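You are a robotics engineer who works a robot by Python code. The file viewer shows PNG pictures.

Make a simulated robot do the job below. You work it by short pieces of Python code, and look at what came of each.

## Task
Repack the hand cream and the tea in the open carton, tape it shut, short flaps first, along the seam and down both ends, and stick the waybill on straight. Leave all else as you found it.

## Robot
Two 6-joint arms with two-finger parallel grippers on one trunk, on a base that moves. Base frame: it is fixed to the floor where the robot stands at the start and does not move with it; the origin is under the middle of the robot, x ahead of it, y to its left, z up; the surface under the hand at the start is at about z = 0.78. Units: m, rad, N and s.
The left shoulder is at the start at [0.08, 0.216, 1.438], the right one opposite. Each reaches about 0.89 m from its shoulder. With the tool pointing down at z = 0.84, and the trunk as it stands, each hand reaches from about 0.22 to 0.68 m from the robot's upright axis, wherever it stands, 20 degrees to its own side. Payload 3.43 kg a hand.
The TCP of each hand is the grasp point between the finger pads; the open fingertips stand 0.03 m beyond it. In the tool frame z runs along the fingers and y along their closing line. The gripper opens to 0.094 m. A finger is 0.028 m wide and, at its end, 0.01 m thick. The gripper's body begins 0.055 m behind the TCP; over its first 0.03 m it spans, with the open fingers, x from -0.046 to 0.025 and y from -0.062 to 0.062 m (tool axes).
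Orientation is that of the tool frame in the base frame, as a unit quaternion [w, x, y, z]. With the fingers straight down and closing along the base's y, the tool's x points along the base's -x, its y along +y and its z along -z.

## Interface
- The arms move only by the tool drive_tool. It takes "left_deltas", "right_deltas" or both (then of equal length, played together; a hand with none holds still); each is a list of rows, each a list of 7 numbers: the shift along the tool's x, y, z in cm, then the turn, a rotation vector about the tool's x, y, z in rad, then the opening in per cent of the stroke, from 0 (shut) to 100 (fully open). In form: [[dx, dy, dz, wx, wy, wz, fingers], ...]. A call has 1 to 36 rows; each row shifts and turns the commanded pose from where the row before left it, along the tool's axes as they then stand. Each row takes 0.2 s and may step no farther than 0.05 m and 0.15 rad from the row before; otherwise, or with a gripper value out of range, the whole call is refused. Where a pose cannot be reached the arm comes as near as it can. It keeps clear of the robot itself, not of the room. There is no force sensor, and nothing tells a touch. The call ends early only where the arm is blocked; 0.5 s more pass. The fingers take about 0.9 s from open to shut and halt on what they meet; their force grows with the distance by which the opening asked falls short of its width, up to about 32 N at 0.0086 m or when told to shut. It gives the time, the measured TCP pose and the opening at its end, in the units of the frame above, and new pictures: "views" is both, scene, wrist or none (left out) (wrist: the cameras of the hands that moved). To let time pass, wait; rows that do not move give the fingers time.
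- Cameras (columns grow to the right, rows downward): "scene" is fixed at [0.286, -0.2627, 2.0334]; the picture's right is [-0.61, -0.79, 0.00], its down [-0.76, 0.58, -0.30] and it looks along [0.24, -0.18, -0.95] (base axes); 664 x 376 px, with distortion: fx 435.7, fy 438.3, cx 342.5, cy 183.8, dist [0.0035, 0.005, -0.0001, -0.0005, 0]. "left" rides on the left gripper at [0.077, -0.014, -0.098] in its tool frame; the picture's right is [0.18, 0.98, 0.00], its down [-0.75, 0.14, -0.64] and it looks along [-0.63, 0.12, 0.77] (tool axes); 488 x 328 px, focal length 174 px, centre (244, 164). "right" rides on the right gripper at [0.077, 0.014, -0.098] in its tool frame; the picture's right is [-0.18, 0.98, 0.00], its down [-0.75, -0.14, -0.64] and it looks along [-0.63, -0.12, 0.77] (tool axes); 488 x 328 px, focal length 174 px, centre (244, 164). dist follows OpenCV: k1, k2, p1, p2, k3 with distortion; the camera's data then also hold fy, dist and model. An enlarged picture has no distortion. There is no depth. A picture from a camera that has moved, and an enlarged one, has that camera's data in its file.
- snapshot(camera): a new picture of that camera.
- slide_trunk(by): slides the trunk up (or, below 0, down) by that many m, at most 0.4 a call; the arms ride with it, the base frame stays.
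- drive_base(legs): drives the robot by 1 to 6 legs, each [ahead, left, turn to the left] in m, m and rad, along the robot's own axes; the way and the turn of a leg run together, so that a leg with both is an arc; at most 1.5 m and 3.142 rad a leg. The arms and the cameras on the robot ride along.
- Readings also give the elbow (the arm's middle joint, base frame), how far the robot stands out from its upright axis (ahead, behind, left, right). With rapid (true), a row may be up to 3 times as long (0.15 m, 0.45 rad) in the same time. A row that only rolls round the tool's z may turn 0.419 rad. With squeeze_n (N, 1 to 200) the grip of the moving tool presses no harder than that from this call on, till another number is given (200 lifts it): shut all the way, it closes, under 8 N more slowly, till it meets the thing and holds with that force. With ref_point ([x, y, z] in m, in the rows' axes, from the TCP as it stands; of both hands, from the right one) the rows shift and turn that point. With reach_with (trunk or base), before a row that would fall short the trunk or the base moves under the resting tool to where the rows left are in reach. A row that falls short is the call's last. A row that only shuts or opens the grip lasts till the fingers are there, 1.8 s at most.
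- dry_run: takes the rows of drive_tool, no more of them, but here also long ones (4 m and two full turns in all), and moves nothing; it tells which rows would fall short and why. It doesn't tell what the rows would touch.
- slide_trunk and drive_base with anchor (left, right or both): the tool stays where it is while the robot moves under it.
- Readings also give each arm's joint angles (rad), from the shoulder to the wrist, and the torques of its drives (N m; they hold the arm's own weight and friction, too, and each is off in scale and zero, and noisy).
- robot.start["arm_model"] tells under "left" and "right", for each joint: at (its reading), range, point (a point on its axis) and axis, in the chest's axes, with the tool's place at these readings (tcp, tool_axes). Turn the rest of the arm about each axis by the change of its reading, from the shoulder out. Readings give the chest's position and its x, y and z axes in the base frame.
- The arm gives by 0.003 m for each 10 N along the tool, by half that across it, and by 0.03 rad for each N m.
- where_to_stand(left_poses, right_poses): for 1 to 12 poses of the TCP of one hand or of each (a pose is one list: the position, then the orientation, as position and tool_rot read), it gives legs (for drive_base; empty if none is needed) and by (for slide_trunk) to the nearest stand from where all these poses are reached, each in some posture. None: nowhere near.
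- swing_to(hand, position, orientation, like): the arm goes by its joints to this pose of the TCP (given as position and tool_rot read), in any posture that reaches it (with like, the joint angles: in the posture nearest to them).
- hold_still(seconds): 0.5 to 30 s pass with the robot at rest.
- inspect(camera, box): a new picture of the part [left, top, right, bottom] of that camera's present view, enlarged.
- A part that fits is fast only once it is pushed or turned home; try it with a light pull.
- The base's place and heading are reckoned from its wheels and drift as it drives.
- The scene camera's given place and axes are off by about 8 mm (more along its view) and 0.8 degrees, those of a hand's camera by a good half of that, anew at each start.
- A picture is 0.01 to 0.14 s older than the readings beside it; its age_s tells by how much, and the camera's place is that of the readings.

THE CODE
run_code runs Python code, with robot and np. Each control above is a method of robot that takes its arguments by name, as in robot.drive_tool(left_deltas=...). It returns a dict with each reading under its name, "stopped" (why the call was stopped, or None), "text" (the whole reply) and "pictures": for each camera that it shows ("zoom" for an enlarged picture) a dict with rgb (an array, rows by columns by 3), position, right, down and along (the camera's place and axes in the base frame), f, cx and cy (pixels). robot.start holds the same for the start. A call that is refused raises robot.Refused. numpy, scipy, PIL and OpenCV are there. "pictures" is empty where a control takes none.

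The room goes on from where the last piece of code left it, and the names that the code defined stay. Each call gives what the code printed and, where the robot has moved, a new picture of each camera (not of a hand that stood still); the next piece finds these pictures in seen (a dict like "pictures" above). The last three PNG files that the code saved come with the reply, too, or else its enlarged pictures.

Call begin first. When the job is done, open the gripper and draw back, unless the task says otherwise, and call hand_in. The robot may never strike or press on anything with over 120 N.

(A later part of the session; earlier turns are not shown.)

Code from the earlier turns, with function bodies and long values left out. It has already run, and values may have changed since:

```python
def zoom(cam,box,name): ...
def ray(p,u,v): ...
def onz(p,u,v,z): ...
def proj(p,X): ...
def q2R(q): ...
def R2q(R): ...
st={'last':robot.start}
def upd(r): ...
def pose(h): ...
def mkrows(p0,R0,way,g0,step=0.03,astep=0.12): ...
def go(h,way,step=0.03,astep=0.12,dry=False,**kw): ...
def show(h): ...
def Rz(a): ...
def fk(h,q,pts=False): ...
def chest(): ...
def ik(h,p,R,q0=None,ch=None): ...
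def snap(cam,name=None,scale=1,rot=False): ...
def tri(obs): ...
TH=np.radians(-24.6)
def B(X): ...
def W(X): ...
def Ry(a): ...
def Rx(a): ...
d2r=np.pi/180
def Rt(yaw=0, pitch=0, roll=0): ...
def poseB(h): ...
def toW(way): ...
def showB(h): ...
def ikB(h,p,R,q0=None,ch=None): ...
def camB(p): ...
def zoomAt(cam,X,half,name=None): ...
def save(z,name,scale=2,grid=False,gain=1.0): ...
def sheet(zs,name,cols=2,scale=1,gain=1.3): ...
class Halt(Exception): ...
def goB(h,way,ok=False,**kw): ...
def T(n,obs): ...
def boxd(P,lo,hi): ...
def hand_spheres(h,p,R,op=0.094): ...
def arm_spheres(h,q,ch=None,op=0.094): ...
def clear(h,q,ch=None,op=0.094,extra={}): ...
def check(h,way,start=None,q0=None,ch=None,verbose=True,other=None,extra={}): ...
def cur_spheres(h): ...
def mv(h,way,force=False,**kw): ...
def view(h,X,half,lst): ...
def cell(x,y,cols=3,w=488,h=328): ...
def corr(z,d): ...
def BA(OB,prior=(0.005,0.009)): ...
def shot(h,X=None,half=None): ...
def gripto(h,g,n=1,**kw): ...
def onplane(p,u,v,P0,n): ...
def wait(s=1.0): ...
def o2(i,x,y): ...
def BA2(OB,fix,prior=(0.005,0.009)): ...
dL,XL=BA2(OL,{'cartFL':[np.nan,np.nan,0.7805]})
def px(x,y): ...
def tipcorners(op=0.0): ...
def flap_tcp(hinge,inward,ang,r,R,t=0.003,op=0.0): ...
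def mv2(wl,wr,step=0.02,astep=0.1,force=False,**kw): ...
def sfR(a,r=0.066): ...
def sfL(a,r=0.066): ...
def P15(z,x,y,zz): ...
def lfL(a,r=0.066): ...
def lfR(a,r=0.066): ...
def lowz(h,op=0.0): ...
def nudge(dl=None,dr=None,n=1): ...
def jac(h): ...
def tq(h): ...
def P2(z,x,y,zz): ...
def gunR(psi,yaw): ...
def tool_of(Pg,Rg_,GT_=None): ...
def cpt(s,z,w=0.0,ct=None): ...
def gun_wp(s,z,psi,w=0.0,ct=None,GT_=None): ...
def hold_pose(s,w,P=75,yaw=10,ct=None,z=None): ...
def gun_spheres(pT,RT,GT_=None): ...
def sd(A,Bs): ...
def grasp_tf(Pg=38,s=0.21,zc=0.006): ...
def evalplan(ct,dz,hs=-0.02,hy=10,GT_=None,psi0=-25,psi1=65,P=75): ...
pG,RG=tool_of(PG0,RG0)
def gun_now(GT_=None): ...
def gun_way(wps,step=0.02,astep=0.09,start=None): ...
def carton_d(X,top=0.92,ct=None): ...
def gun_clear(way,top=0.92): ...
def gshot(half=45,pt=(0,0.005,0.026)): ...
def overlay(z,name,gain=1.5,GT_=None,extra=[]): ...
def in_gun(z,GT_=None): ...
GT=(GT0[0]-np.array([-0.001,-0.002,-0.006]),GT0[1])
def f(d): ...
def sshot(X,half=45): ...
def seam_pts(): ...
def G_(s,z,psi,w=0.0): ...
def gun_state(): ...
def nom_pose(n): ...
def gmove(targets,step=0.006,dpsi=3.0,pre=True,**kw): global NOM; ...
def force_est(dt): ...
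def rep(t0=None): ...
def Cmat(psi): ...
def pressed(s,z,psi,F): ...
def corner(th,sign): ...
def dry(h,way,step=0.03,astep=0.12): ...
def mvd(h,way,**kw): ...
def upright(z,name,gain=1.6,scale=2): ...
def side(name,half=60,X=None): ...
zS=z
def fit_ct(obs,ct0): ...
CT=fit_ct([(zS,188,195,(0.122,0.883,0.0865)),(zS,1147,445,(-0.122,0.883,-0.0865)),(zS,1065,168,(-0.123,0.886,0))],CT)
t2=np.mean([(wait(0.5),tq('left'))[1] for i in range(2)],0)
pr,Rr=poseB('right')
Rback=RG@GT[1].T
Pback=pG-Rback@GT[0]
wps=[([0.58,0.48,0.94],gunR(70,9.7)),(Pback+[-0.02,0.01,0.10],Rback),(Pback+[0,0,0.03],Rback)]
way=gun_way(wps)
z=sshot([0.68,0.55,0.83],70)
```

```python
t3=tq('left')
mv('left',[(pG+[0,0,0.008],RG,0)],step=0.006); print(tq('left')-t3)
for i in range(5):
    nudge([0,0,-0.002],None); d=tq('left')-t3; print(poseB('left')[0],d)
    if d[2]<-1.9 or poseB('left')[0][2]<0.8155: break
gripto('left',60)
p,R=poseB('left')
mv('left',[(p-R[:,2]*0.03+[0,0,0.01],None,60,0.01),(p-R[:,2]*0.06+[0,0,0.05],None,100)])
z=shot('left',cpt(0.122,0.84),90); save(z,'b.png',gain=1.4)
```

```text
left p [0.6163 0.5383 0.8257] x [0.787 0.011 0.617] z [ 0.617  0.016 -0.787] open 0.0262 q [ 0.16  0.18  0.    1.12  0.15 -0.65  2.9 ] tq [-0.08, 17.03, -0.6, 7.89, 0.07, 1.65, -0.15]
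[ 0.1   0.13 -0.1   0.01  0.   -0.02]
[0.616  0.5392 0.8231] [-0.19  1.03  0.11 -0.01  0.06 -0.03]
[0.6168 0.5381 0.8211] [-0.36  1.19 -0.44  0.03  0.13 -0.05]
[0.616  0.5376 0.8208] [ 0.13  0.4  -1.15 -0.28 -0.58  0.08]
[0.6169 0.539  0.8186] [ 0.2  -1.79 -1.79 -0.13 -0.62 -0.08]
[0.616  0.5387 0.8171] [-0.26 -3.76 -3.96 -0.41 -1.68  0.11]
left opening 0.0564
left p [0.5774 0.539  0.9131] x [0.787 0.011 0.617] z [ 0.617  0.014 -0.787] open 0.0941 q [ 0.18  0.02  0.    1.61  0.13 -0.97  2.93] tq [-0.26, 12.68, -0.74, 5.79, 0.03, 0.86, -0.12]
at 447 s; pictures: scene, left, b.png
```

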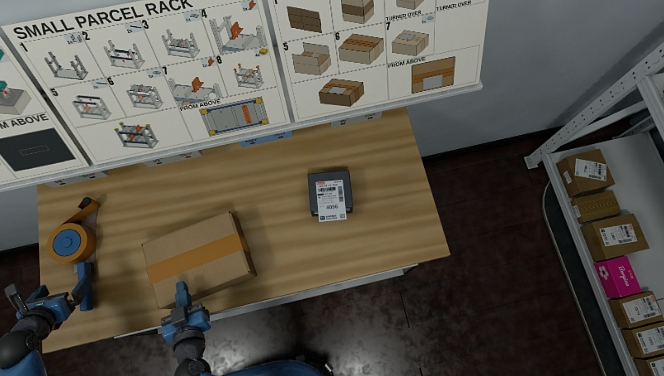

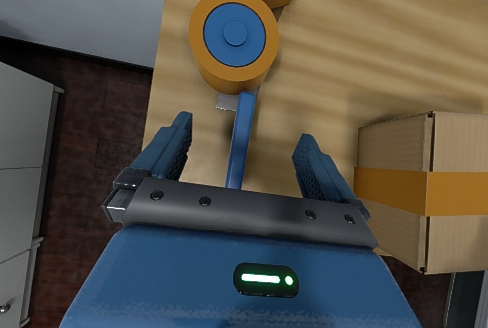

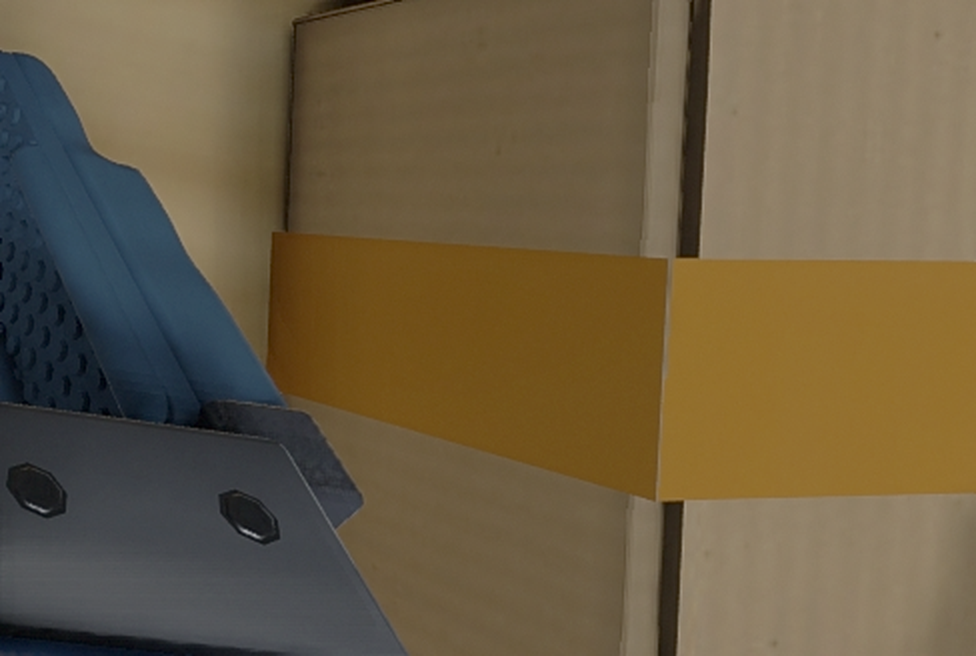

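```python
mvd('left',[([0.57,0.53,0.97],Rt(0,35,-150),100),([0.56,0.52,0.99],Rt(0,30,-75),100),([0.56,0.50,1.0],Rt(0,25,0),100)])
mvd('right',[([0.50,0.18,0.99],Rt(10,40),100),([0.52,0.10,1.0],Rt(10,25),100)])
r=upd(robot.drive_base(legs=[[0.05,-0.16,0]])); xy=r['robot x, y, heading']; print(B([xy[0],xy[1],0]),xy[2]-TH)
showB('left');showB('right')
mvd('right',[([0.60,-0.02,0.97],Rt(85,20),100)])
z=shot('right',cpt(-0.122,0.84),90); upright(z,'a.png',gain=1.8); eR=z
```

```text
left p [0.56   0.4986 0.9983] x [-0.908 -0.002 -0.419] z [ 0.419  0.002 -0.908] open 0.0941 q [ 0.07  0.1   0.    1.86  0.03 -1.52 -0.08] tq [-0.03, 13.23, -0.55, 5.36, -0.07, 0.48, -0.07]
right p [0.5192 0.0983 0.9984] x [-0.891 -0.155 -0.426] z [ 0.418  0.081 -0.905] open 0.0938 q [-0.13 -0.03  0.    2.    0.02 -1.54 -0.03] tq [-0.11, 8.98, -1.08, 6.38, 0.01, 0.21, 0.02]
[0.0743 0.0903 0.    ] 0.018350995990605135
left p [0.6122 0.3352 1.0001] x [-0.907  0.    -0.421] z [ 0.421  0.002 -0.907] open 0.0941 q [ 0.07  0.1   0.    1.86  0.03 -1.53 -0.08] tq [-0.65, 13.52, -0.8, 5.49, -0.13, 0.4, -0.08]
right p [ 0.5699 -0.0666  0.9993] x [-0.892 -0.152 -0.426] z [ 0.419  0.077 -0.905] open 0.0938 q [-0.13 -0.03  0.    2.    0.02 -1.53 -0.02] tq [0.4, 8.5, -1.27, 6.62, 0.18, 0.4, -0.04]
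right p [ 0.6015 -0.018   0.9692] x [-0.078 -0.936 -0.343] z [ 0.028  0.341 -0.939] open 0.0938 q [-0.07  0.25  0.    1.58  0.35 -1.76 -1.32] tq [-0.07, 13.35, -1.11, 6.18, 0.37, 0.04, -0.02]
at 461 s; pictures: scene, right, left, a.png
```

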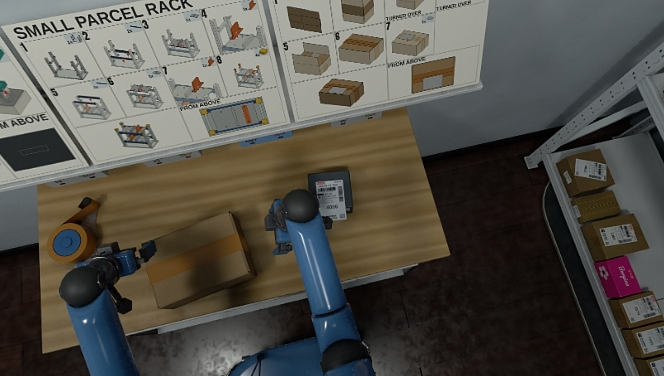

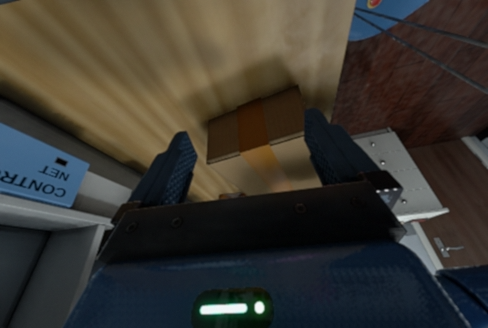

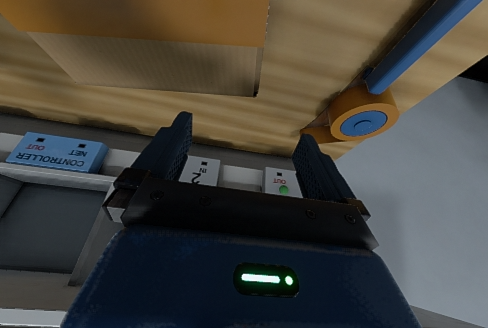

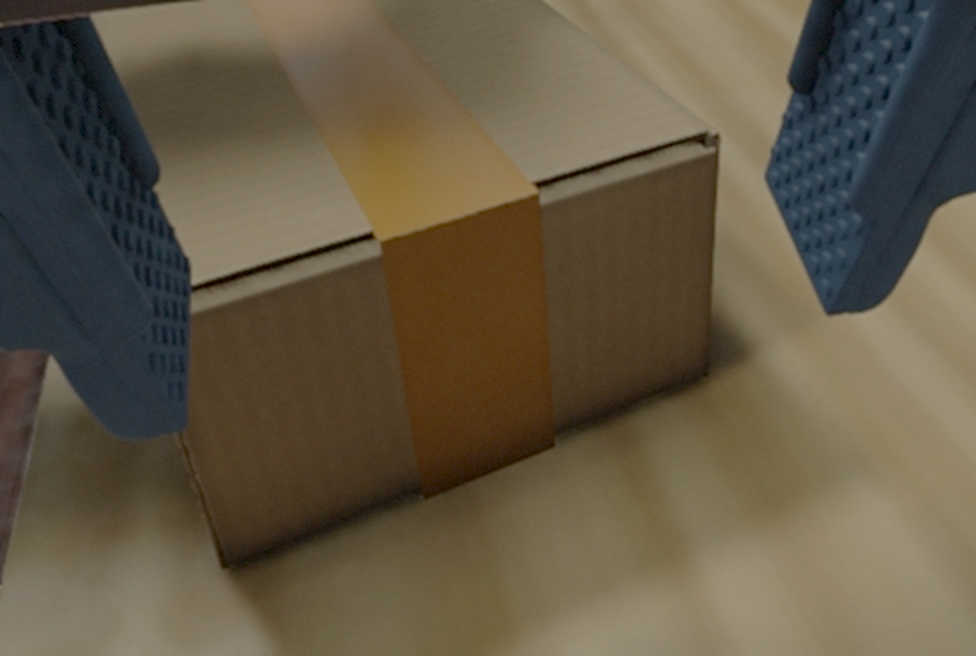

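```python
def P2r(z,x,y,zz): return onz(z,(975-x)/2,(655-y)/2,zz)
print((P2r(eR,424,498,0.78)+P2r(eR,554,446,0.78))/2,cpt(-0.122,0.78),P2r(eR,224,567,0.783),cpt(-0.122,0.783,-0.087),P2r(eR,709,375,0.783),cpt(-0.122,0.783,0.087))
def couple(th,gap=0.0,z=0.862):
    ct={**CT,'yaw':th}
    return (cpt(0.088,z,0.1015+gap,ct),Rt(th,0),0),(cpt(-0.088,z,-0.1015-gap,ct),Rt(th,0),0)
l0,r0=couple(CT['yaw'],0.010,0.95); l1,r1=couple(CT['yaw'],0.010)
ths=np.linspace(CT['yaw'],91.3,12)
WL=[couple(t)[0] for t in ths];WR=[couple(t)[1] for t in ths]
_,_,_,ql=check('left',[l0,l1]+WL);_,_,_,qr=check('right',[r0,r1]+WR)
ql=qr=None
for a,b in zip(WL[::2],WR[::2]):
    ql,_,_=ikB('left',a[0],a[1],ql);qr,_,_=ikB('right',b[0],b[1],qr); print(round(sd(arm_spheres('left',ql,op=0),arm_spheres('right',qr,op=0)),3),end=' ')
```

```text
[0.6124 0.0953 0.78  ] [0.6146 0.0958 0.78  ] [0.5261 0.0822 0.783 ] [0.5286 0.0828 0.783 ] [0.6979 0.111  0.783 ] [0.7006 0.1088 0.783 ]
check left err 0.0000 margin 0.35 jump 0.26 {'shelf': 0.034, 'rack': 0.117, 'bench': 0.052} qend [ 0.02  0.01  0.    1.59  0.   -1.6   1.56]
check right err 0.0167 margin 0.17 jump 0.33 {'shelf': 0.072, 'rack': 0.132, 'bench': 0.052} qend [-0.41  0.88  0.    0.22  0.   -1.07 -1.16]
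0.095 0.102 0.102 0.102 0.102 0.101
at 461 s; pictures: none, as the robot has not moved
```

```python
CT['c']=CT['c']+[-0.002,0.0]
l0,r0=couple(CT['yaw'],0.010,0.95)
dry('left',[l0]);dry('right',[r0])
mv2([l0],[r0],step=0.03)
r=upd(robot.slide_trunk(by=-0.088)); showB('left');showB('right')
ths=np.linspace(CT['yaw'],91.3,13)
WL=[couple(t)[0] for t in ths];WR=[couple(t)[1] for t in ths]
check('left',WL);check('right',WR);dry('left',WL);dry('right',WR)
mv2(WL[:6],WR[:6],step=0.006,astep=0.06)
```

```text
left p [0.6919 0.3191 0.9505] x [-0.988 -0.152  0.003] z [-0.003  0.003 -1.   ] open 0.0002 q [ 0.01  0.56  0.    1.07 -0.   -1.64  0.12] tq [-0.15, 21.21, -0.49, 5.89, -0.15, 0.0, -0.07]
right p [0.4959 0.1134 0.9504] x [-0.989 -0.148 -0.003] z [ 0.004 -0.005 -1.   ] open 0.0002 q [-0.6   0.18  0.    1.66 -0.   -1.84  0.46] tq [0.54, 12.42, -0.99, 5.89, 0.14, -0.23, -0.04]
left p [0.691  0.3203 0.8623] x [-0.989 -0.15   0.003] z [-0.003  0.003 -1.   ] open 0.0002 q [ 0.01  0.56  0.    1.08 -0.   -1.64  0.12] tq [-0.26, 21.97, -0.82, 5.12, -0.14, -0.03, -0.09]
right p [0.4968 0.1122 0.8632] x [-0.989 -0.148 -0.006] z [ 0.006 -0.    -1.   ] open 0.0002 q [-0.6   0.18  0.    1.66 -0.   -1.84  0.46] tq [0.63, 11.91, -1.17, 6.7, 0.08, -0.09, -0.1]
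check left err 0.0000 margin 0.13 jump 0.15 {'shelf': 0.067, 'rack': 0.128, 'bench': 0.052} qend [ 0.01  0.01  0.    1.86 -0.   -1.87  1.56]
check right err 0.0000 margin 0.18 jump 0.16 {'shelf': 0.065, 'rack': 0.121, 'bench': 0.052} qend [-0.41  0.72  0.    0.79  0.   -1.51 -1.16]
left p [0.6098 0.3492 0.862 ] x [-0.731 -0.682  0.004] z [-0.002 -0.004 -1.   ] open 0.0002 q [ 0.09  0.31  0.    1.48  0.   -1.79  0.65] tq [0.19, 15.98, -0.78, 5.28, -0.09, -0.42, -0.15]
right p [0.5816 0.0834 0.8618] x [-0.733 -0.681  0.001] z [-0.004  0.002 -1.   ] open 0.0002 q [-0.44  0.35  0.    1.43  0.   -1.78 -0.3 ] tq [0.05, 14.91, -0.91, 6.82, 0.03, -0.02, 0.04]
at 469 s; pictures: scene, right, left
```

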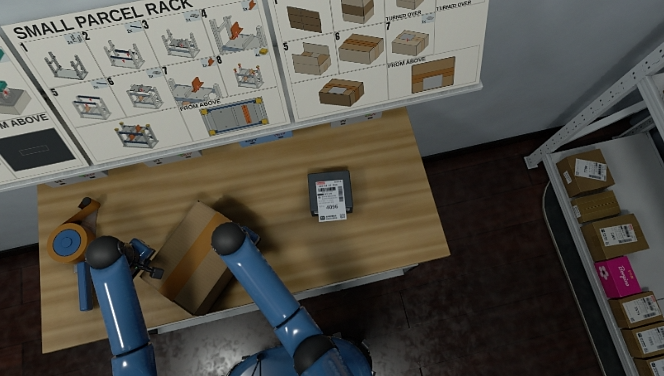

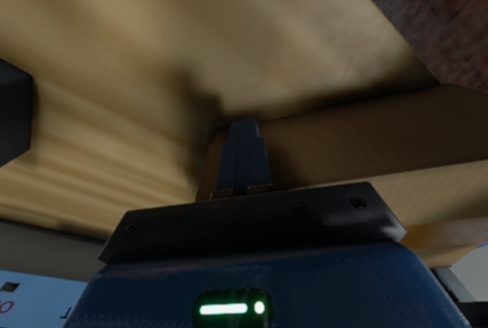

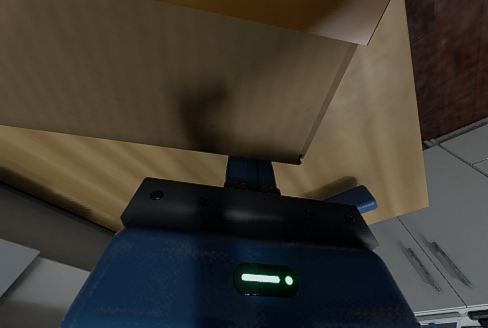

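```python
mv2(WL[6:],WR[6:],step=0.006,astep=0.06)
a,b=couple(91.3,0.008); a2,b2=couple(91.3,0.012,0.925)
mv2([a,a2],[b,b2],step=0.015)
mvd('right',[([0.62,-0.04,0.93],Rt(60,20),100)])
zS=sshot([0.6,0.2,0.87],105); save(zS,'a.png',gain=1.3)
```

```text
left p [0.5047 0.3151 0.862 ] x [ 0.019 -1.     0.002] z [ 0.003 -0.002 -1.   ] open 0.0002 q [ 0.02  0.01  0.    1.86  0.   -1.87  1.56] tq [-0.81, 10.84, -0.85, 5.66, 0.12, -0.1, -0.09]
right p [0.6822 0.1177 0.8616] x [ 0.021 -1.     0.003] z [ 0.001 -0.003 -1.   ] open 0.0002 q [-0.42  0.72  0.    0.8  -0.   -1.52 -1.16] tq [0.25, 20.3, -0.85, 6.57, 0.17, -0.14, -0.05]
REFUSED by me left 0.0147 0.0 {'shelf': 0.22466065706946753, 'rack': 0.3017886579821306, 'bench': 0.05199350277238369} [ 0.05  0.04  0.    2.   -0.   -2.01  1.53]
Traceback (most recent call last):
  File "code112", line 3, in <module>
    mv2([a,a2],[b,b2],step=0.015)
    ~~~^^^^^^^^^^^^^^^^^^^^^^^^^^
  File "code52", line 6, in mv2
    print('REFUSED by me',h,round(err,4),round(mar,2),mn,q.round(2)); raise Halt('precheck')
                                                                      ^^^^^^^^^^^^^^^^^^^^^^
Halt: precheck
at 475 s; pictures: scene, right, left
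```

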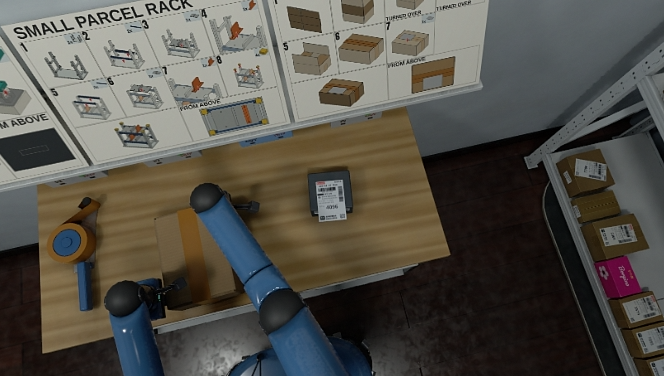

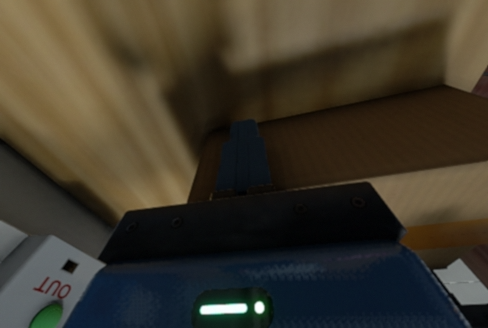

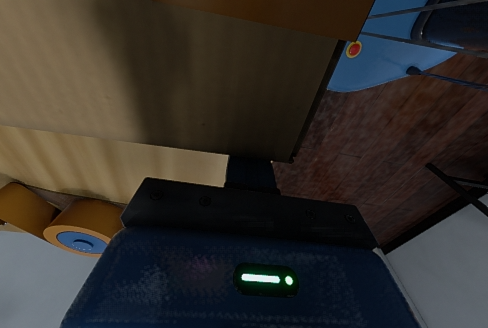

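```python
CT={**CT,'yaw':91.3}
mvd('right',[(b[0],b[1],0),([0.67,0.08,0.92],Rt(85,5),0),([0.60,-0.05,0.92],Rt(30,25),0)])
mvd('left',[(a[0],a[1],0),(cpt(0.0,0.862,0.1115),Rt(91.3,0),70)],step=0.02)
zS=sshot([0.6,0.2,0.87],105); overlay(zS,'a.png',gain=1.3,extra=[cpt(a,0.883,b) for a in(-0.122,0.122) for b in(-0.0865,0.0865)])
```

```text
right p [ 0.6018 -0.051   0.9197] x [-0.785 -0.453 -0.422] z [ 0.364  0.214 -0.906] open 0.0002 q [-0.07  0.09  0.    1.9   0.18 -1.59 -0.4 ] tq [-0.27, 10.61, -0.94, 6.34, 0.18, 0.43, 0.0]
left p [0.5926 0.3285 0.8622] x [ 0.026 -1.    -0.003] z [-0.001  0.003 -1.   ] open 0.0653 q [ 0.04  0.26  0.    1.55 -0.   -1.81  1.55] tq [-0.4, 15.68, -0.73, 5.63, -0.09, 0.0, -0.08]
at 479 s; pictures: scene, right, left, a.png
```

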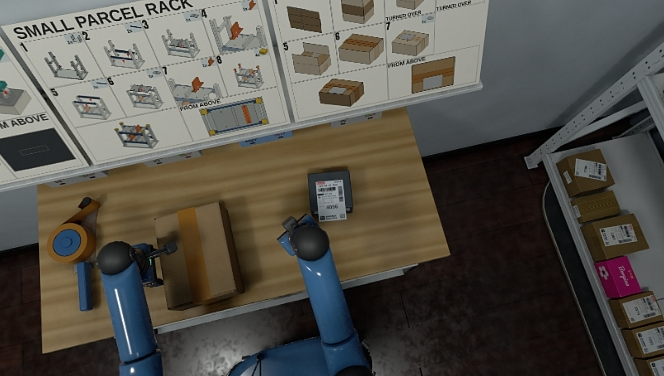

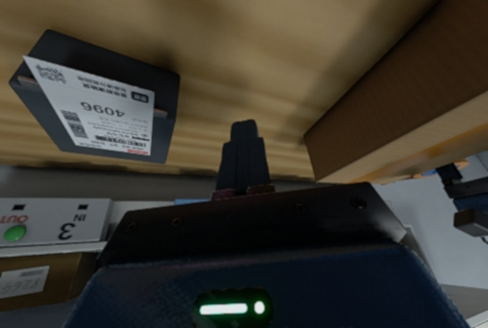

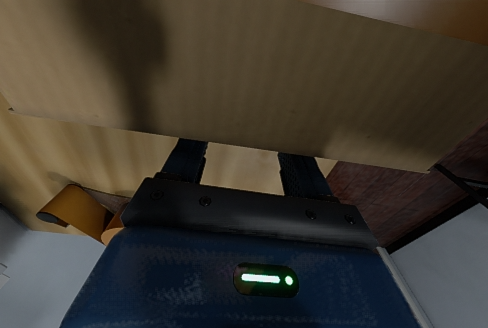

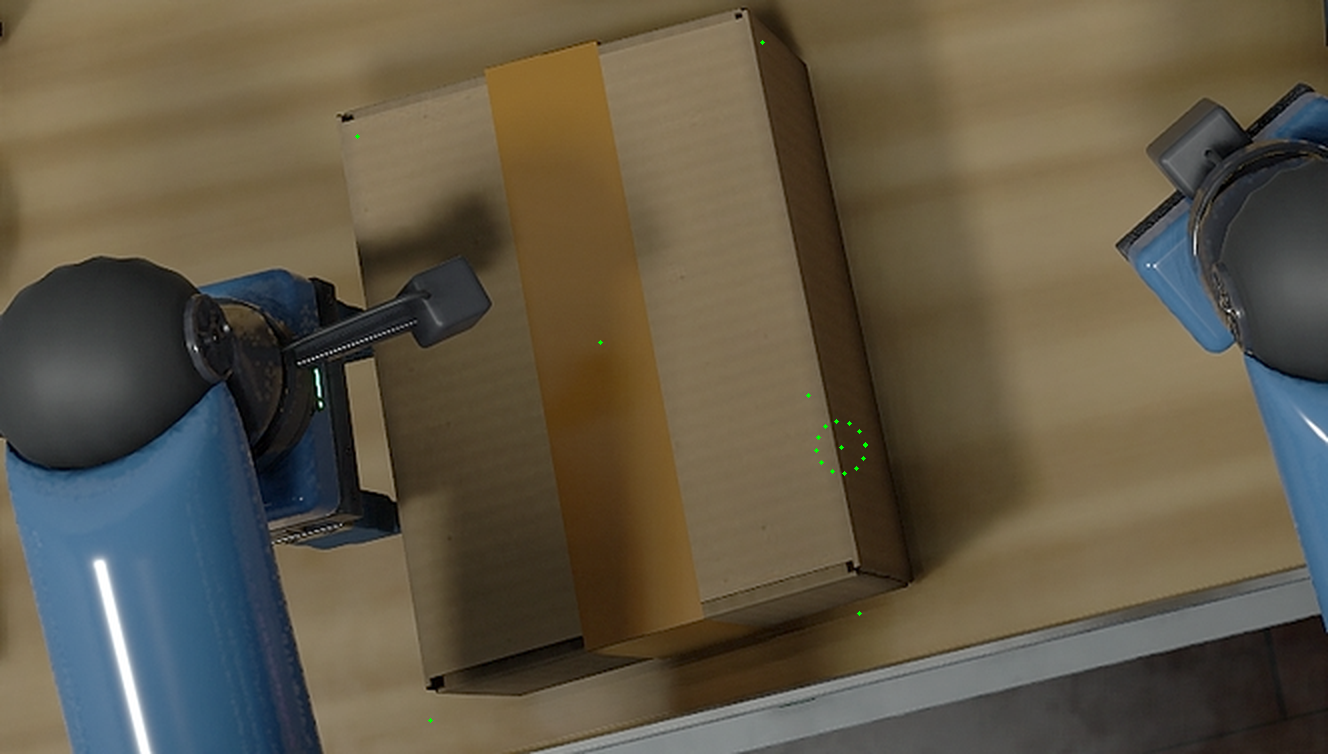

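```python
Rp=Rt(91.3,0)
mvd('left',[([0.606,0.329,0.862],Rp,70),([0.606,0.321,0.862],Rp,70,0.004),([0.660,0.2105,0.862],Rp,70,0.006),([0.660,0.235,0.862],Rp,70),([0.63,0.30,0.92],Rt(60,15),70),([0.60,0.36,0.93],Rt(0,25),100)])
mvd('right',[([0.56,-0.12,0.92],Rt(10,25),0)])
zS=sshot([0.665,0.11,0.87],105); save(zS,'a.png',gain=1.3)
```

```text
left p [0.6015 0.3613 0.9295] x [-0.908 -0.006 -0.42 ] z [ 0.42   0.001 -0.908] open 0.0941 q [ 0.14  0.09  0.    1.93  0.06 -1.59 -0.13] tq [0.08, 13.18, -0.7, 5.39, 0.03, 0.55, -0.1]
right p [ 0.5584 -0.1182  0.9201] x [-0.891 -0.156 -0.426] z [ 0.419  0.077 -0.904] open 0.0002 q [ 0.04 -0.06  0.    2.07  0.09 -1.58 -0.18] tq [0.23, 8.03, -0.85, 6.35, 0.07, 0.44, -0.06]
at 489 s; pictures: scene, right, left, a.png
```

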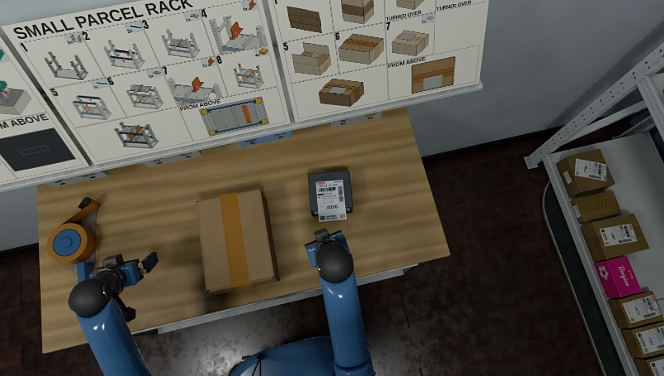

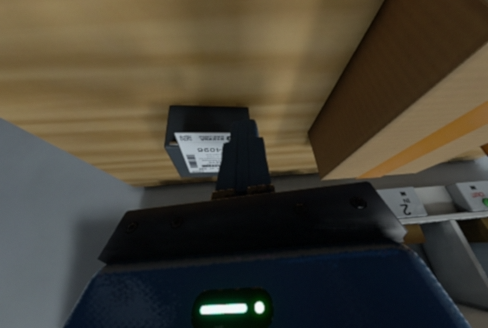

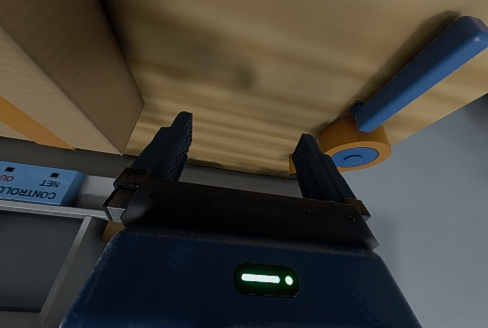

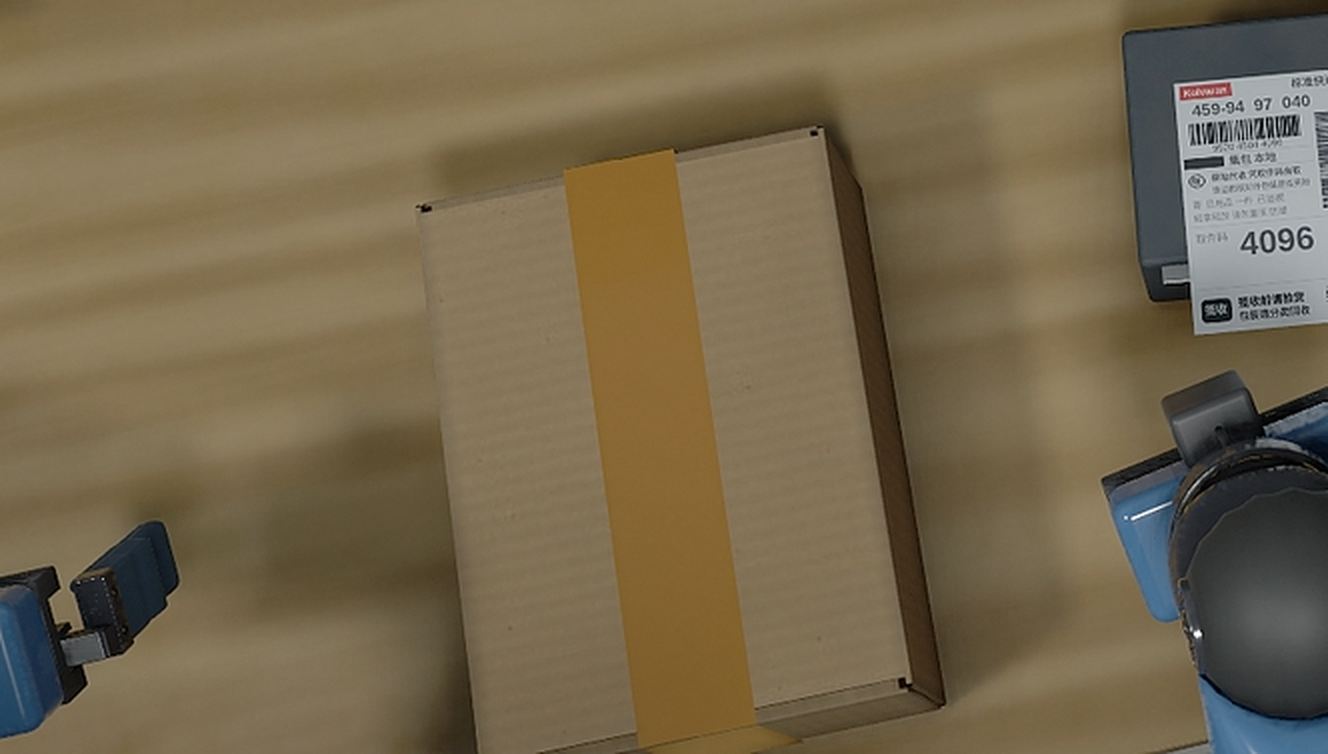

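```python
CT=fit_ct([(zS,417,207,(-0.122,0.883,0.0865)),(zS,822,127,(-0.122,0.883,-0.0865)),(zS,908,684,(0.122,0.883,-0.0865))],CT)
mvd('right',[([0.56,-0.22,0.92],Rt(10,25),100),([0.62,-0.27,0.90],Rt(65,40),100),([0.64,-0.29,0.865],Rt(80,48),100)])
z=shot('right',[0.66,-0.2,0.85],110); upright(z,'a.png',gain=1.8); LS1=z
```

```text
[ 0.6245  0.1094 89.4282] [ 1.1 -0.9 -1.9 -0.6  0.8  1.3]
right p [ 0.6424 -0.2908  0.8681] x [-0.116 -0.661 -0.741] z [ 0.125  0.73  -0.672] open 0.0933 q [ 0.61  0.69  0.    0.66  0.75 -1.72 -2.03] tq [-0.07, 18.75, -0.86, 6.08, 0.74, -0.61, 0.01]
at 493 s; pictures: scene, right, a.png
```

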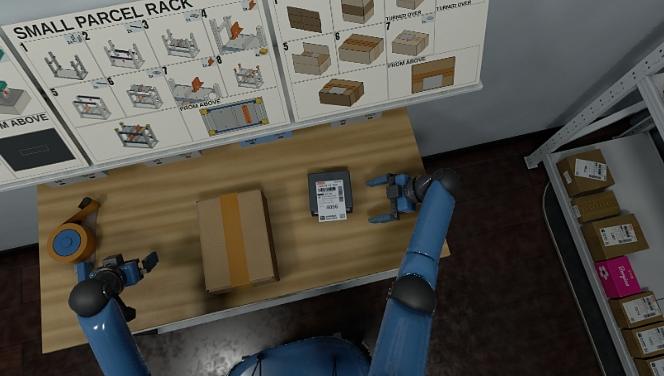

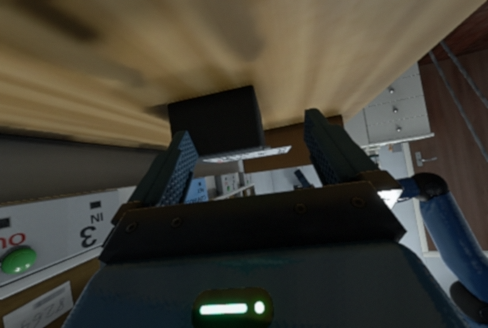

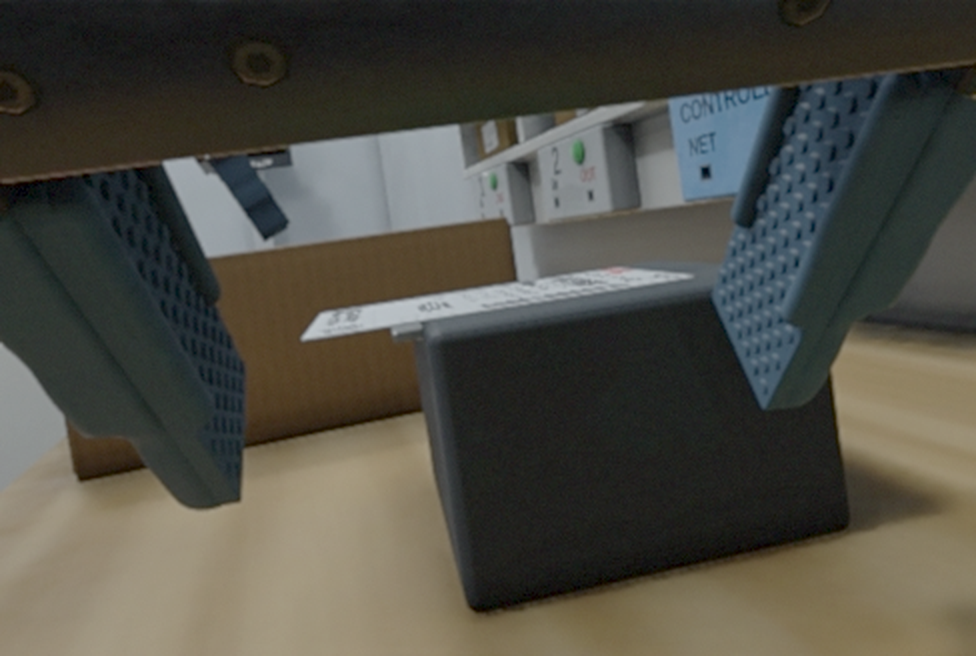

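```python
mvd('right',[([0.62,-0.27,0.91],Rt(65,30),100),([0.63,-0.20,0.93],Rt(20,8),100)])
LS2=shot('right',[0.67,-0.16,0.855],90); save(LS2,'a.png',gain=1.3)
mvd('right',[([0.56,-0.16,0.90],Rt(7,30),100)])
LS3=shot('right',[0.66,-0.16,0.855],60); save(LS3,'b.png',gain=1.3)
```

```text
right p [ 0.6293 -0.1999  0.9278] x [-0.932 -0.335 -0.14 ] z [ 0.133  0.043 -0.99 ] open 0.0933 q [ 0.2   0.32  0.    1.67  0.07 -1.87 -0.5 ] tq [0.37, 14.55, -1.06, 6.02, 0.12, -0.12, -0.04]
right p [ 0.558  -0.1607  0.9004] x [-0.854 -0.11  -0.508] z [ 0.504  0.062 -0.861] open 0.0933 q [ 0.17 -0.12  0.    2.03  0.14 -1.4  -0.27] tq [0.86, 7.56, -1.02, 6.45, 0.3, 0.39, -0.04]
at 497 s; pictures: scene, right, a.png, b.png
```

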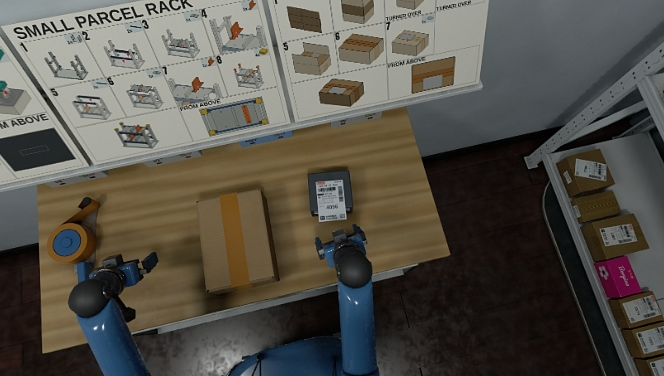

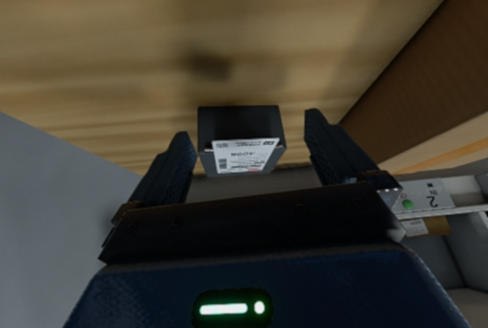

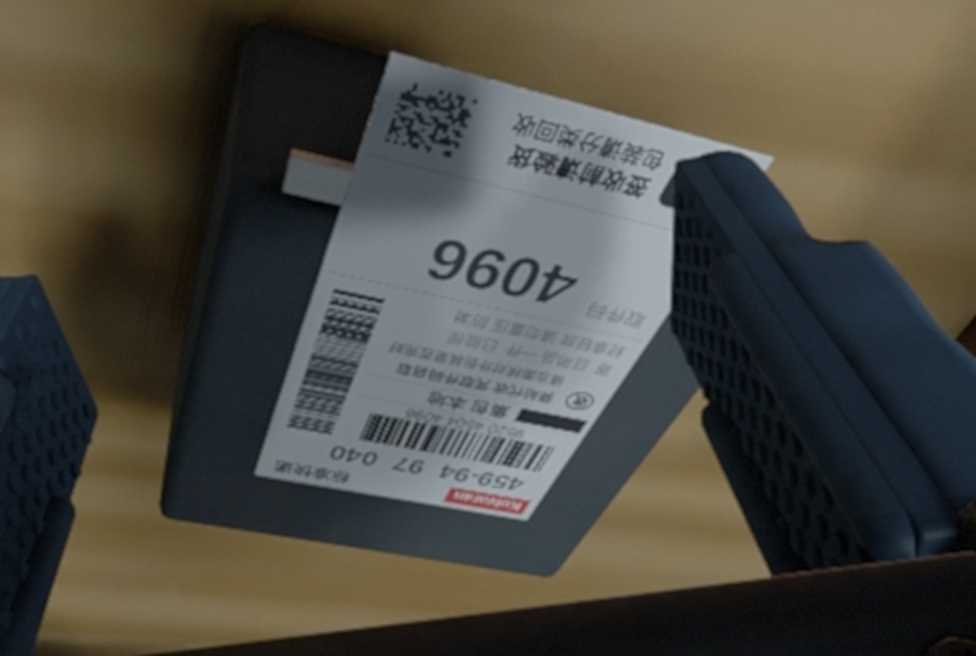

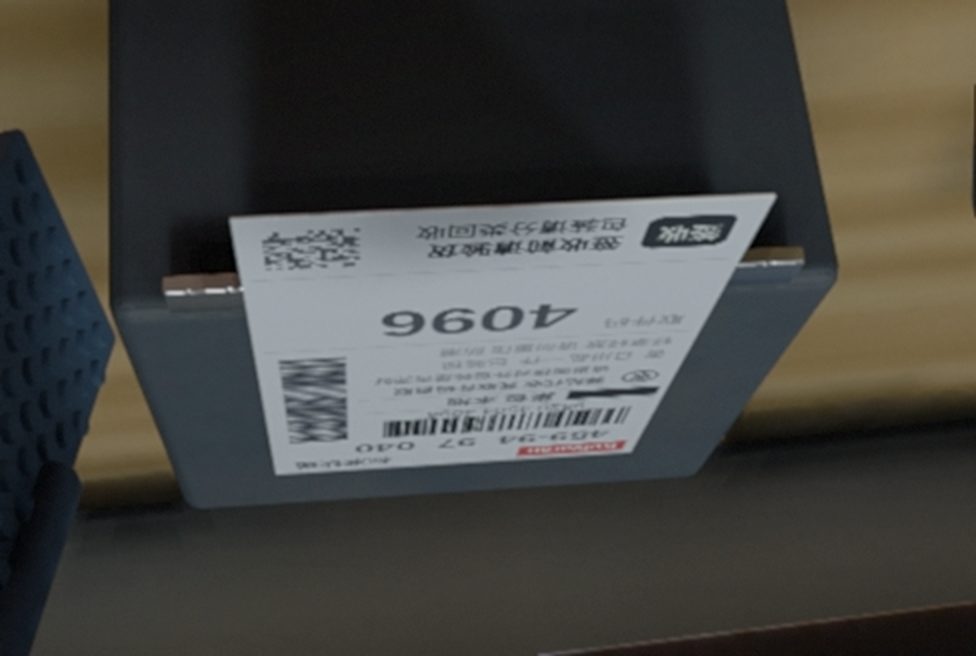

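```python
def U_(z,x,y): return (z,(975-x)/2,(655-y)/2)
def N_(z,x,y): return (z,x/2,y/2)
NR=T('NR',[U_(LS1,302,340),N_(LS2,391,50),N_(LS3,229,216)])
NL=T('NL',[U_(LS1,319,312),N_(LS2,774,157),N_(LS3,777,193)])
FR=T('FR',[U_(LS1,694,277),N_(LS2,254,476),N_(LS3,275,475)])
FL=T('FL',[U_(LS1,632,266),N_(LS2,528,521),N_(LS3,630,452)])
BR=T('bar R front top',[U_(LS1,392,331),N_(LS2,289,156),N_(LS3,165,292)])
ax=(FR-NR+FL-NL)/2; print('len',np.linalg.norm(ax),'width',np.linalg.norm(NL-NR),'yaw',np.degrees(np.arctan2(ax[1],ax[0])),'slope',np.degrees(np.arcsin(ax[2]/np.linalg.norm(ax))))
axh=np.array([ax[0],ax[1],0]);axh/=np.linalg.norm(axh); print('overhang',(BR-NR)@axh)
LY=np.degrees(np.arctan2(ax[1],ax[0])); Nm=(NR+NL)/2
for roll in(90,-90):
    R=Rt(LY,90,roll); p=Nm+axh*0.016-R[:,2]*0.03
    print(roll,'camera side',R[:,0].round(2),p)
    for dz in(0,-0.08):
        c,C_=chest();ch=(c+[0,0,dz],C_)
        for q0 in([0.2,0,0,1.3,0,-0.3,roll*d2r],[0.2,0,0,1.3,0,0.3,-roll*d2r]):
            q,e,m=ikB('right',p,R,q0,ch); print('  ',dz,q.round(2),round(e,4),round(m,2),round(clear('right',q,ch,0.02)['bench'],3))
```

```text
NR [ 0.6138 -0.1956  0.8565] [0.0011, 0.0008, 0.0007]
NL [ 0.6216 -0.1208  0.8574] [0.0009, 0.0011, 0.0005]
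FR [ 0.7258 -0.2078  0.8576] [0.0014, 0.0013, 0.0006]
FL [ 0.7397 -0.132   0.8559] [0.0014, 0.0014, 0.0001]
bar R front top [ 0.6363 -0.2098  0.8563] [0.001, 0.0012, 0.001]
len 0.11566463667021115 width 0.07521422473083154 yaw -5.82261776503264 slope -0.10539539271157942
overhang 0.023764645940701174
90 camera side [ 0.1   0.99 -0.  ] [ 0.6038 -0.1568  0.8569]
   0 [ 0.05 -0.2   0.    1.4   0.18  0.37  1.4 ] 0.0 0.95 0.013
   0 [ 0.03 -0.2   0.    1.41 -2.86 -0.37 -1.83] 0.0048 0.0 0.014
   -0.08 [ 0.05 -0.28  0.    1.74  0.53  0.13  1.05] 0.0 0.83 0.013
   -0.08 [ 0.05 -0.28  0.    1.74 -2.61 -0.13 -2.1 ] 0.0 0.26 0.013
-90 camera side [-0.1  -0.99 -0.  ] [ 0.6038 -0.1568  0.8569]
   0 [ 0.05 -0.2   0.    1.4   0.18  0.37 -1.74] 0.0 0.95 0.013
   0 [ 0.05 -0.2   0.    1.4   0.18  0.37 -1.74] 0.0 0.95 0.013
   -0.08 [ 0.05 -0.28  0.    1.74  0.53  0.13 -2.1 ] 0.0 0.83 0.013
   -0.08 [ 0.05 -0.28  0.    1.74  0.53  0.13 -2.1 ] 0.0 0.83 0.013
at 497 s; pictures: none, as the robot has not moved
```

```python
RLab=Rt(LY,90,90); pLab=Nm+axh*0.017-RLab[:,2]*0.03; pLab[2]=0.8575
ppre=pLab-RLab[:,2]*0.07+[0,0,0.025]
qt,e,m=ikB('right',ppre,RLab,[0.05,-0.3,0,1.5,0.2,0.35,1.35]); print(qt.round(2),e,m)
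mvd('right',[([0.53,-0.155,0.91],Rt(-3,35),35)])
q0=np.array(st['last']['right_joint angles'])
EX={'disp':([0.612,-0.235,0.78],[0.76,-0.095,0.862]),'carton':([0.50,0.02,0.78],[0.75,0.2,0.888])}
mn={}
for t in np.linspace(0,1,21):
    for k,v in clear('right',q0+(qt-q0)*t,None,0.033,EX).items(): mn[k]=round(min(mn.get(k,9),v),3)
print(mn)
if mn['disp']>0.015 and mn['bench']>0.015 and mn['carton']>0.02:
    r=upd(robot.swing_to(hand='right',position=[float(x) for x in W(ppre)],orientation=[float(x) for x in R2q(Rz(TH)@RLab)],like=[float(x) for x in qt])); showB('right')
```

```text
[ 0.03 -0.41  0.    1.65  0.27  0.34  1.31] 8.991574222018426e-11 0.7433791251213606
right p [ 0.5312 -0.1556  0.9108] x [-0.824  0.049 -0.564] z [ 0.563 -0.026 -0.826] open 0.0329 q [ 0.1  -0.24  0.    2.15  0.02 -1.32 -0.03] tq [0.37, 5.18, -1.07, 7.1, 0.1, 0.55, -0.04]
{'shelf': 0.276, 'rack': 0.259, 'bench': 0.038, 'disp': 0.014, 'carton': 0.055}
at 498 s; pictures: scene, right
```

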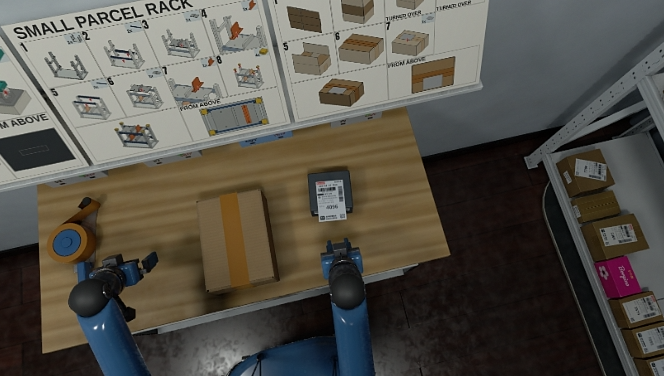

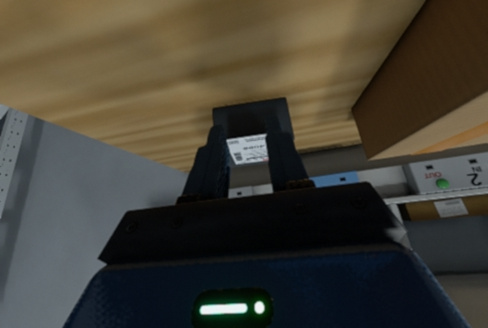

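```python
showB('right'); showB('left')
print(LY, axh, Nm, pLab, ppre, qt)
print(RLab)
print(EX)
z=sshot(np.array([0.64,-0.05,0.86]),0.25) if False else None
p=robot.snapshot(camera='scene')
from PIL import Image
Image.fromarray(p['pictures']['scene']['rgb']).resize((1328,752),Image.LANCZOS).save('sc.png')
```

```text
right p [ 0.5312 -0.1556  0.9108] x [-0.824  0.049 -0.564] z [ 0.563 -0.026 -0.826] open 0.0329 q [ 0.1  -0.24  0.    2.15  0.02 -1.32 -0.03] tq [0.37, 5.18, -1.07, 7.1, 0.1, 0.55, -0.04]
left p [0.6013 0.3605 0.9292] x [-0.907 -0.005 -0.42 ] z [ 0.42  -0.001 -0.907] open 0.0941 q [ 0.14  0.09  0.    1.93  0.06 -1.59 -0.13] tq [-0.56, 12.88, -0.5, 5.7, -0.01, 0.47, -0.09]
-5.82261776503264 [ 0.9948 -0.1014  0.    ] [ 0.6177 -0.1582  0.8569] [ 0.6048 -0.1569  0.8575] [ 0.5351 -0.1498  0.8825] [ 0.0255 -0.4085  0.      1.6476  0.2733  0.3425  1.3131]
[[ 0.1014  0.      0.9948]
 [ 0.9948  0.     -0.1014]
 [-0.      1.     -0.    ]]
{'disp': ([0.612, -0.235, 0.78], [0.76, -0.095, 0.862]), 'carton': ([0.5, 0.02, 0.78], [0.75, 0.2, 0.888])}
at 498 s; pictures: sc.png
```

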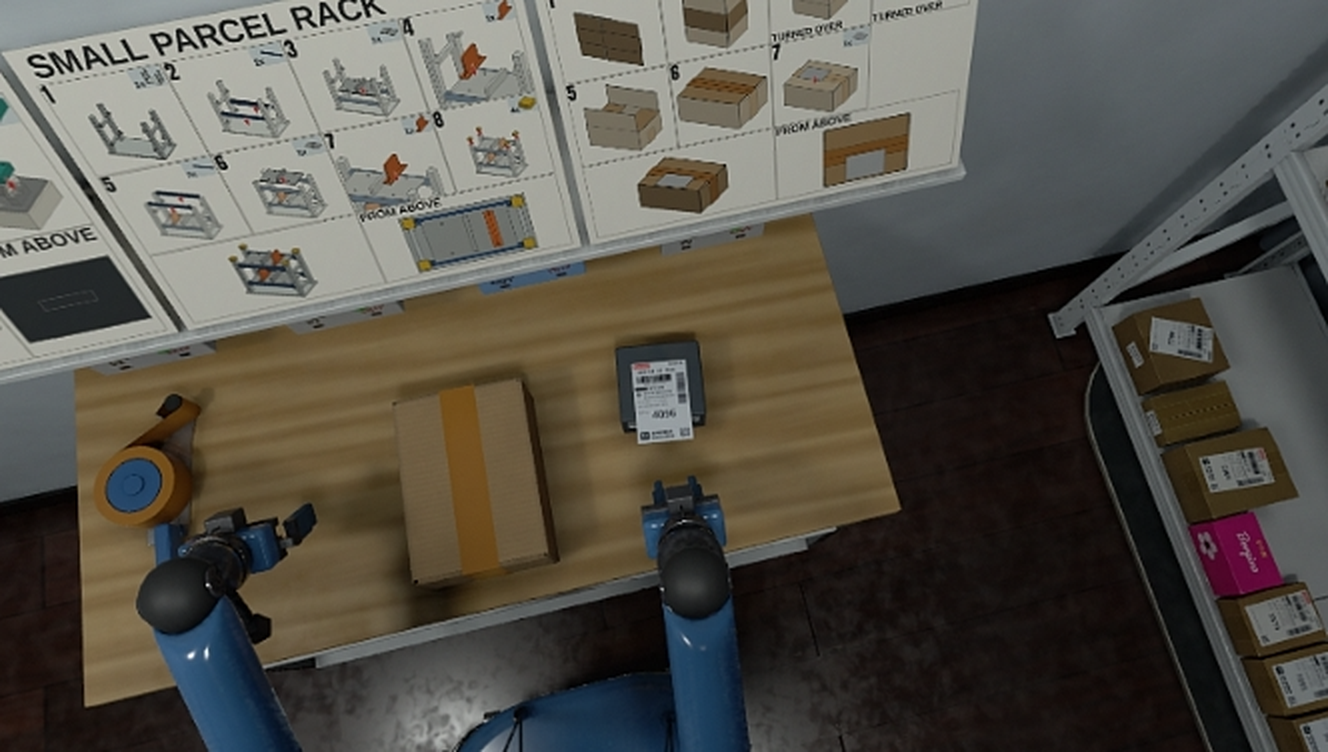

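```python
z=robot.inspect(camera='scene',box=[290,0,490,120])
Image.fromarray(z['pictures']['zoom']['rgb']).save('poster.png')
z=robot.inspect(camera='scene',box=[380,15,470,100])
Image.fromarray(z['pictures']['zoom']['rgb']).save('poster2.png')
```

```text
at 498 s; pictures: poster.png, poster2.png
```

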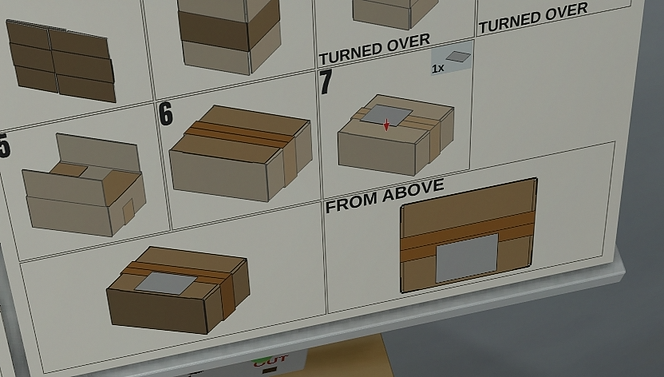

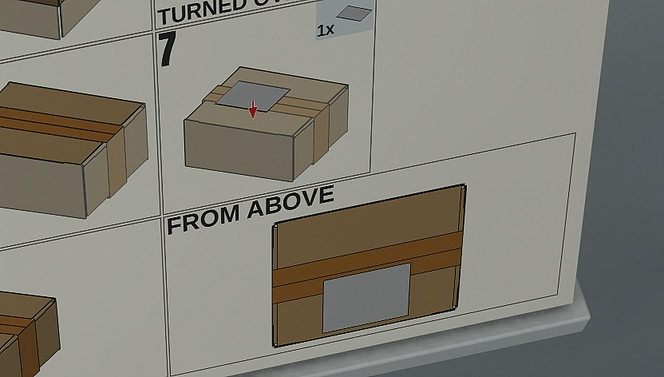

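```python
q0=np.array(st['last']['right_joint angles'],float)
print(q0)
def jpath(h,qa,qb,op=0.033):
    mn={}
    for t in np.linspace(0,1,21):
        cl=clear(h,qa+(qb-qa)*t,None,op,EX)
        for k,v in cl.items(): mn[k]=min(mn.get(k,9),v)
    return {k:round(v,3) for k,v in mn.items()}
for back,upz in [(0.07,0.025),(0.09,0.04),(0.10,0.06),(0.09,0.08),(0.07,0.10)]:
    pp=pLab-back*RLab[:,2]+[0,0,upz]
    q,e,m=ikB('right',pp,RLab,qt)
    print(back,upz,pp.round(3),q.round(2),round(e,4),round(m,2),jpath('right',q0,q))
```

```text
[ 0.101 -0.237  0.     2.152  0.021 -1.316 -0.028]
0.07 0.025 [ 0.535 -0.15   0.883] [ 0.03 -0.41  0.    1.65  0.25  0.34  1.33] 0.0 0.74 {'shelf': 0.276, 'rack': 0.26, 'bench': 0.039, 'disp': 0.015, 'carton': 0.057}
0.09 0.04 [ 0.515 -0.148  0.898] [ 0.02 -0.48  0.    1.74  0.3   0.32  1.28] 0.0 0.67 {'shelf': 0.28, 'rack': 0.271, 'bench': 0.056, 'disp': 0.027, 'carton': 0.062}
0.1 0.06 [ 0.505 -0.147  0.918] [ 0.01 -0.53  0.    1.83  0.37  0.28  1.21] 0.0 0.63 {'shelf': 0.281, 'rack': 0.278, 'bench': 0.076, 'disp': 0.037, 'carton': 0.068}
0.09 0.08 [ 0.515 -0.148  0.938] [ 0.02 -0.52  0.    1.89  0.46  0.22  1.12] 0.0 0.63 {'shelf': 0.278, 'rack': 0.276, 'bench': 0.093, 'disp': 0.041, 'carton': 0.07}
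0.07 0.1 [ 0.535 -0.15   0.958] [ 0.03 -0.48  0.    1.94  0.65  0.14  0.93] 0.0 0.63 {'shelf': 0.259, 'rack': 0.27, 'bench': 0.098, 'disp': 0.043, 'carton': 0.072}
at 498 s; pictures: none, as the robot has not moved
```

```python
pp=pLab-0.095*RLab[:,2]+[0,0,0.05]
q,e,m=ikB('right',pp,RLab,qt); print(q.round(2),jpath('right',q0,q))
r=upd(robot.swing_to(hand='right',position=[float(x) for x in W(pp)],orientation=[float(x) for x in R2q(Rz(TH)@RLab)],like=[float(x) for x in q]))
showB('right')
z=shot('right'); save(z,'r.png',2)
```

```text
[ 0.02 -0.5   0.    1.79  0.34  0.3   1.25] {'shelf': 0.281, 'rack': 0.274, 'bench': 0.066, 'disp': 0.032, 'carton': 0.065}
right p [ 0.511  -0.1477  0.9072] x [0.099 0.995 0.006] z [ 0.995 -0.099  0.002] open 0.0329 q [ 0.02 -0.5   0.    1.78  0.34  0.3   1.25] tq [-0.01, 1.17, -1.13, 6.78, 0.07, 1.23, -0.01]
at 501 s; pictures: scene, right, r.png
```

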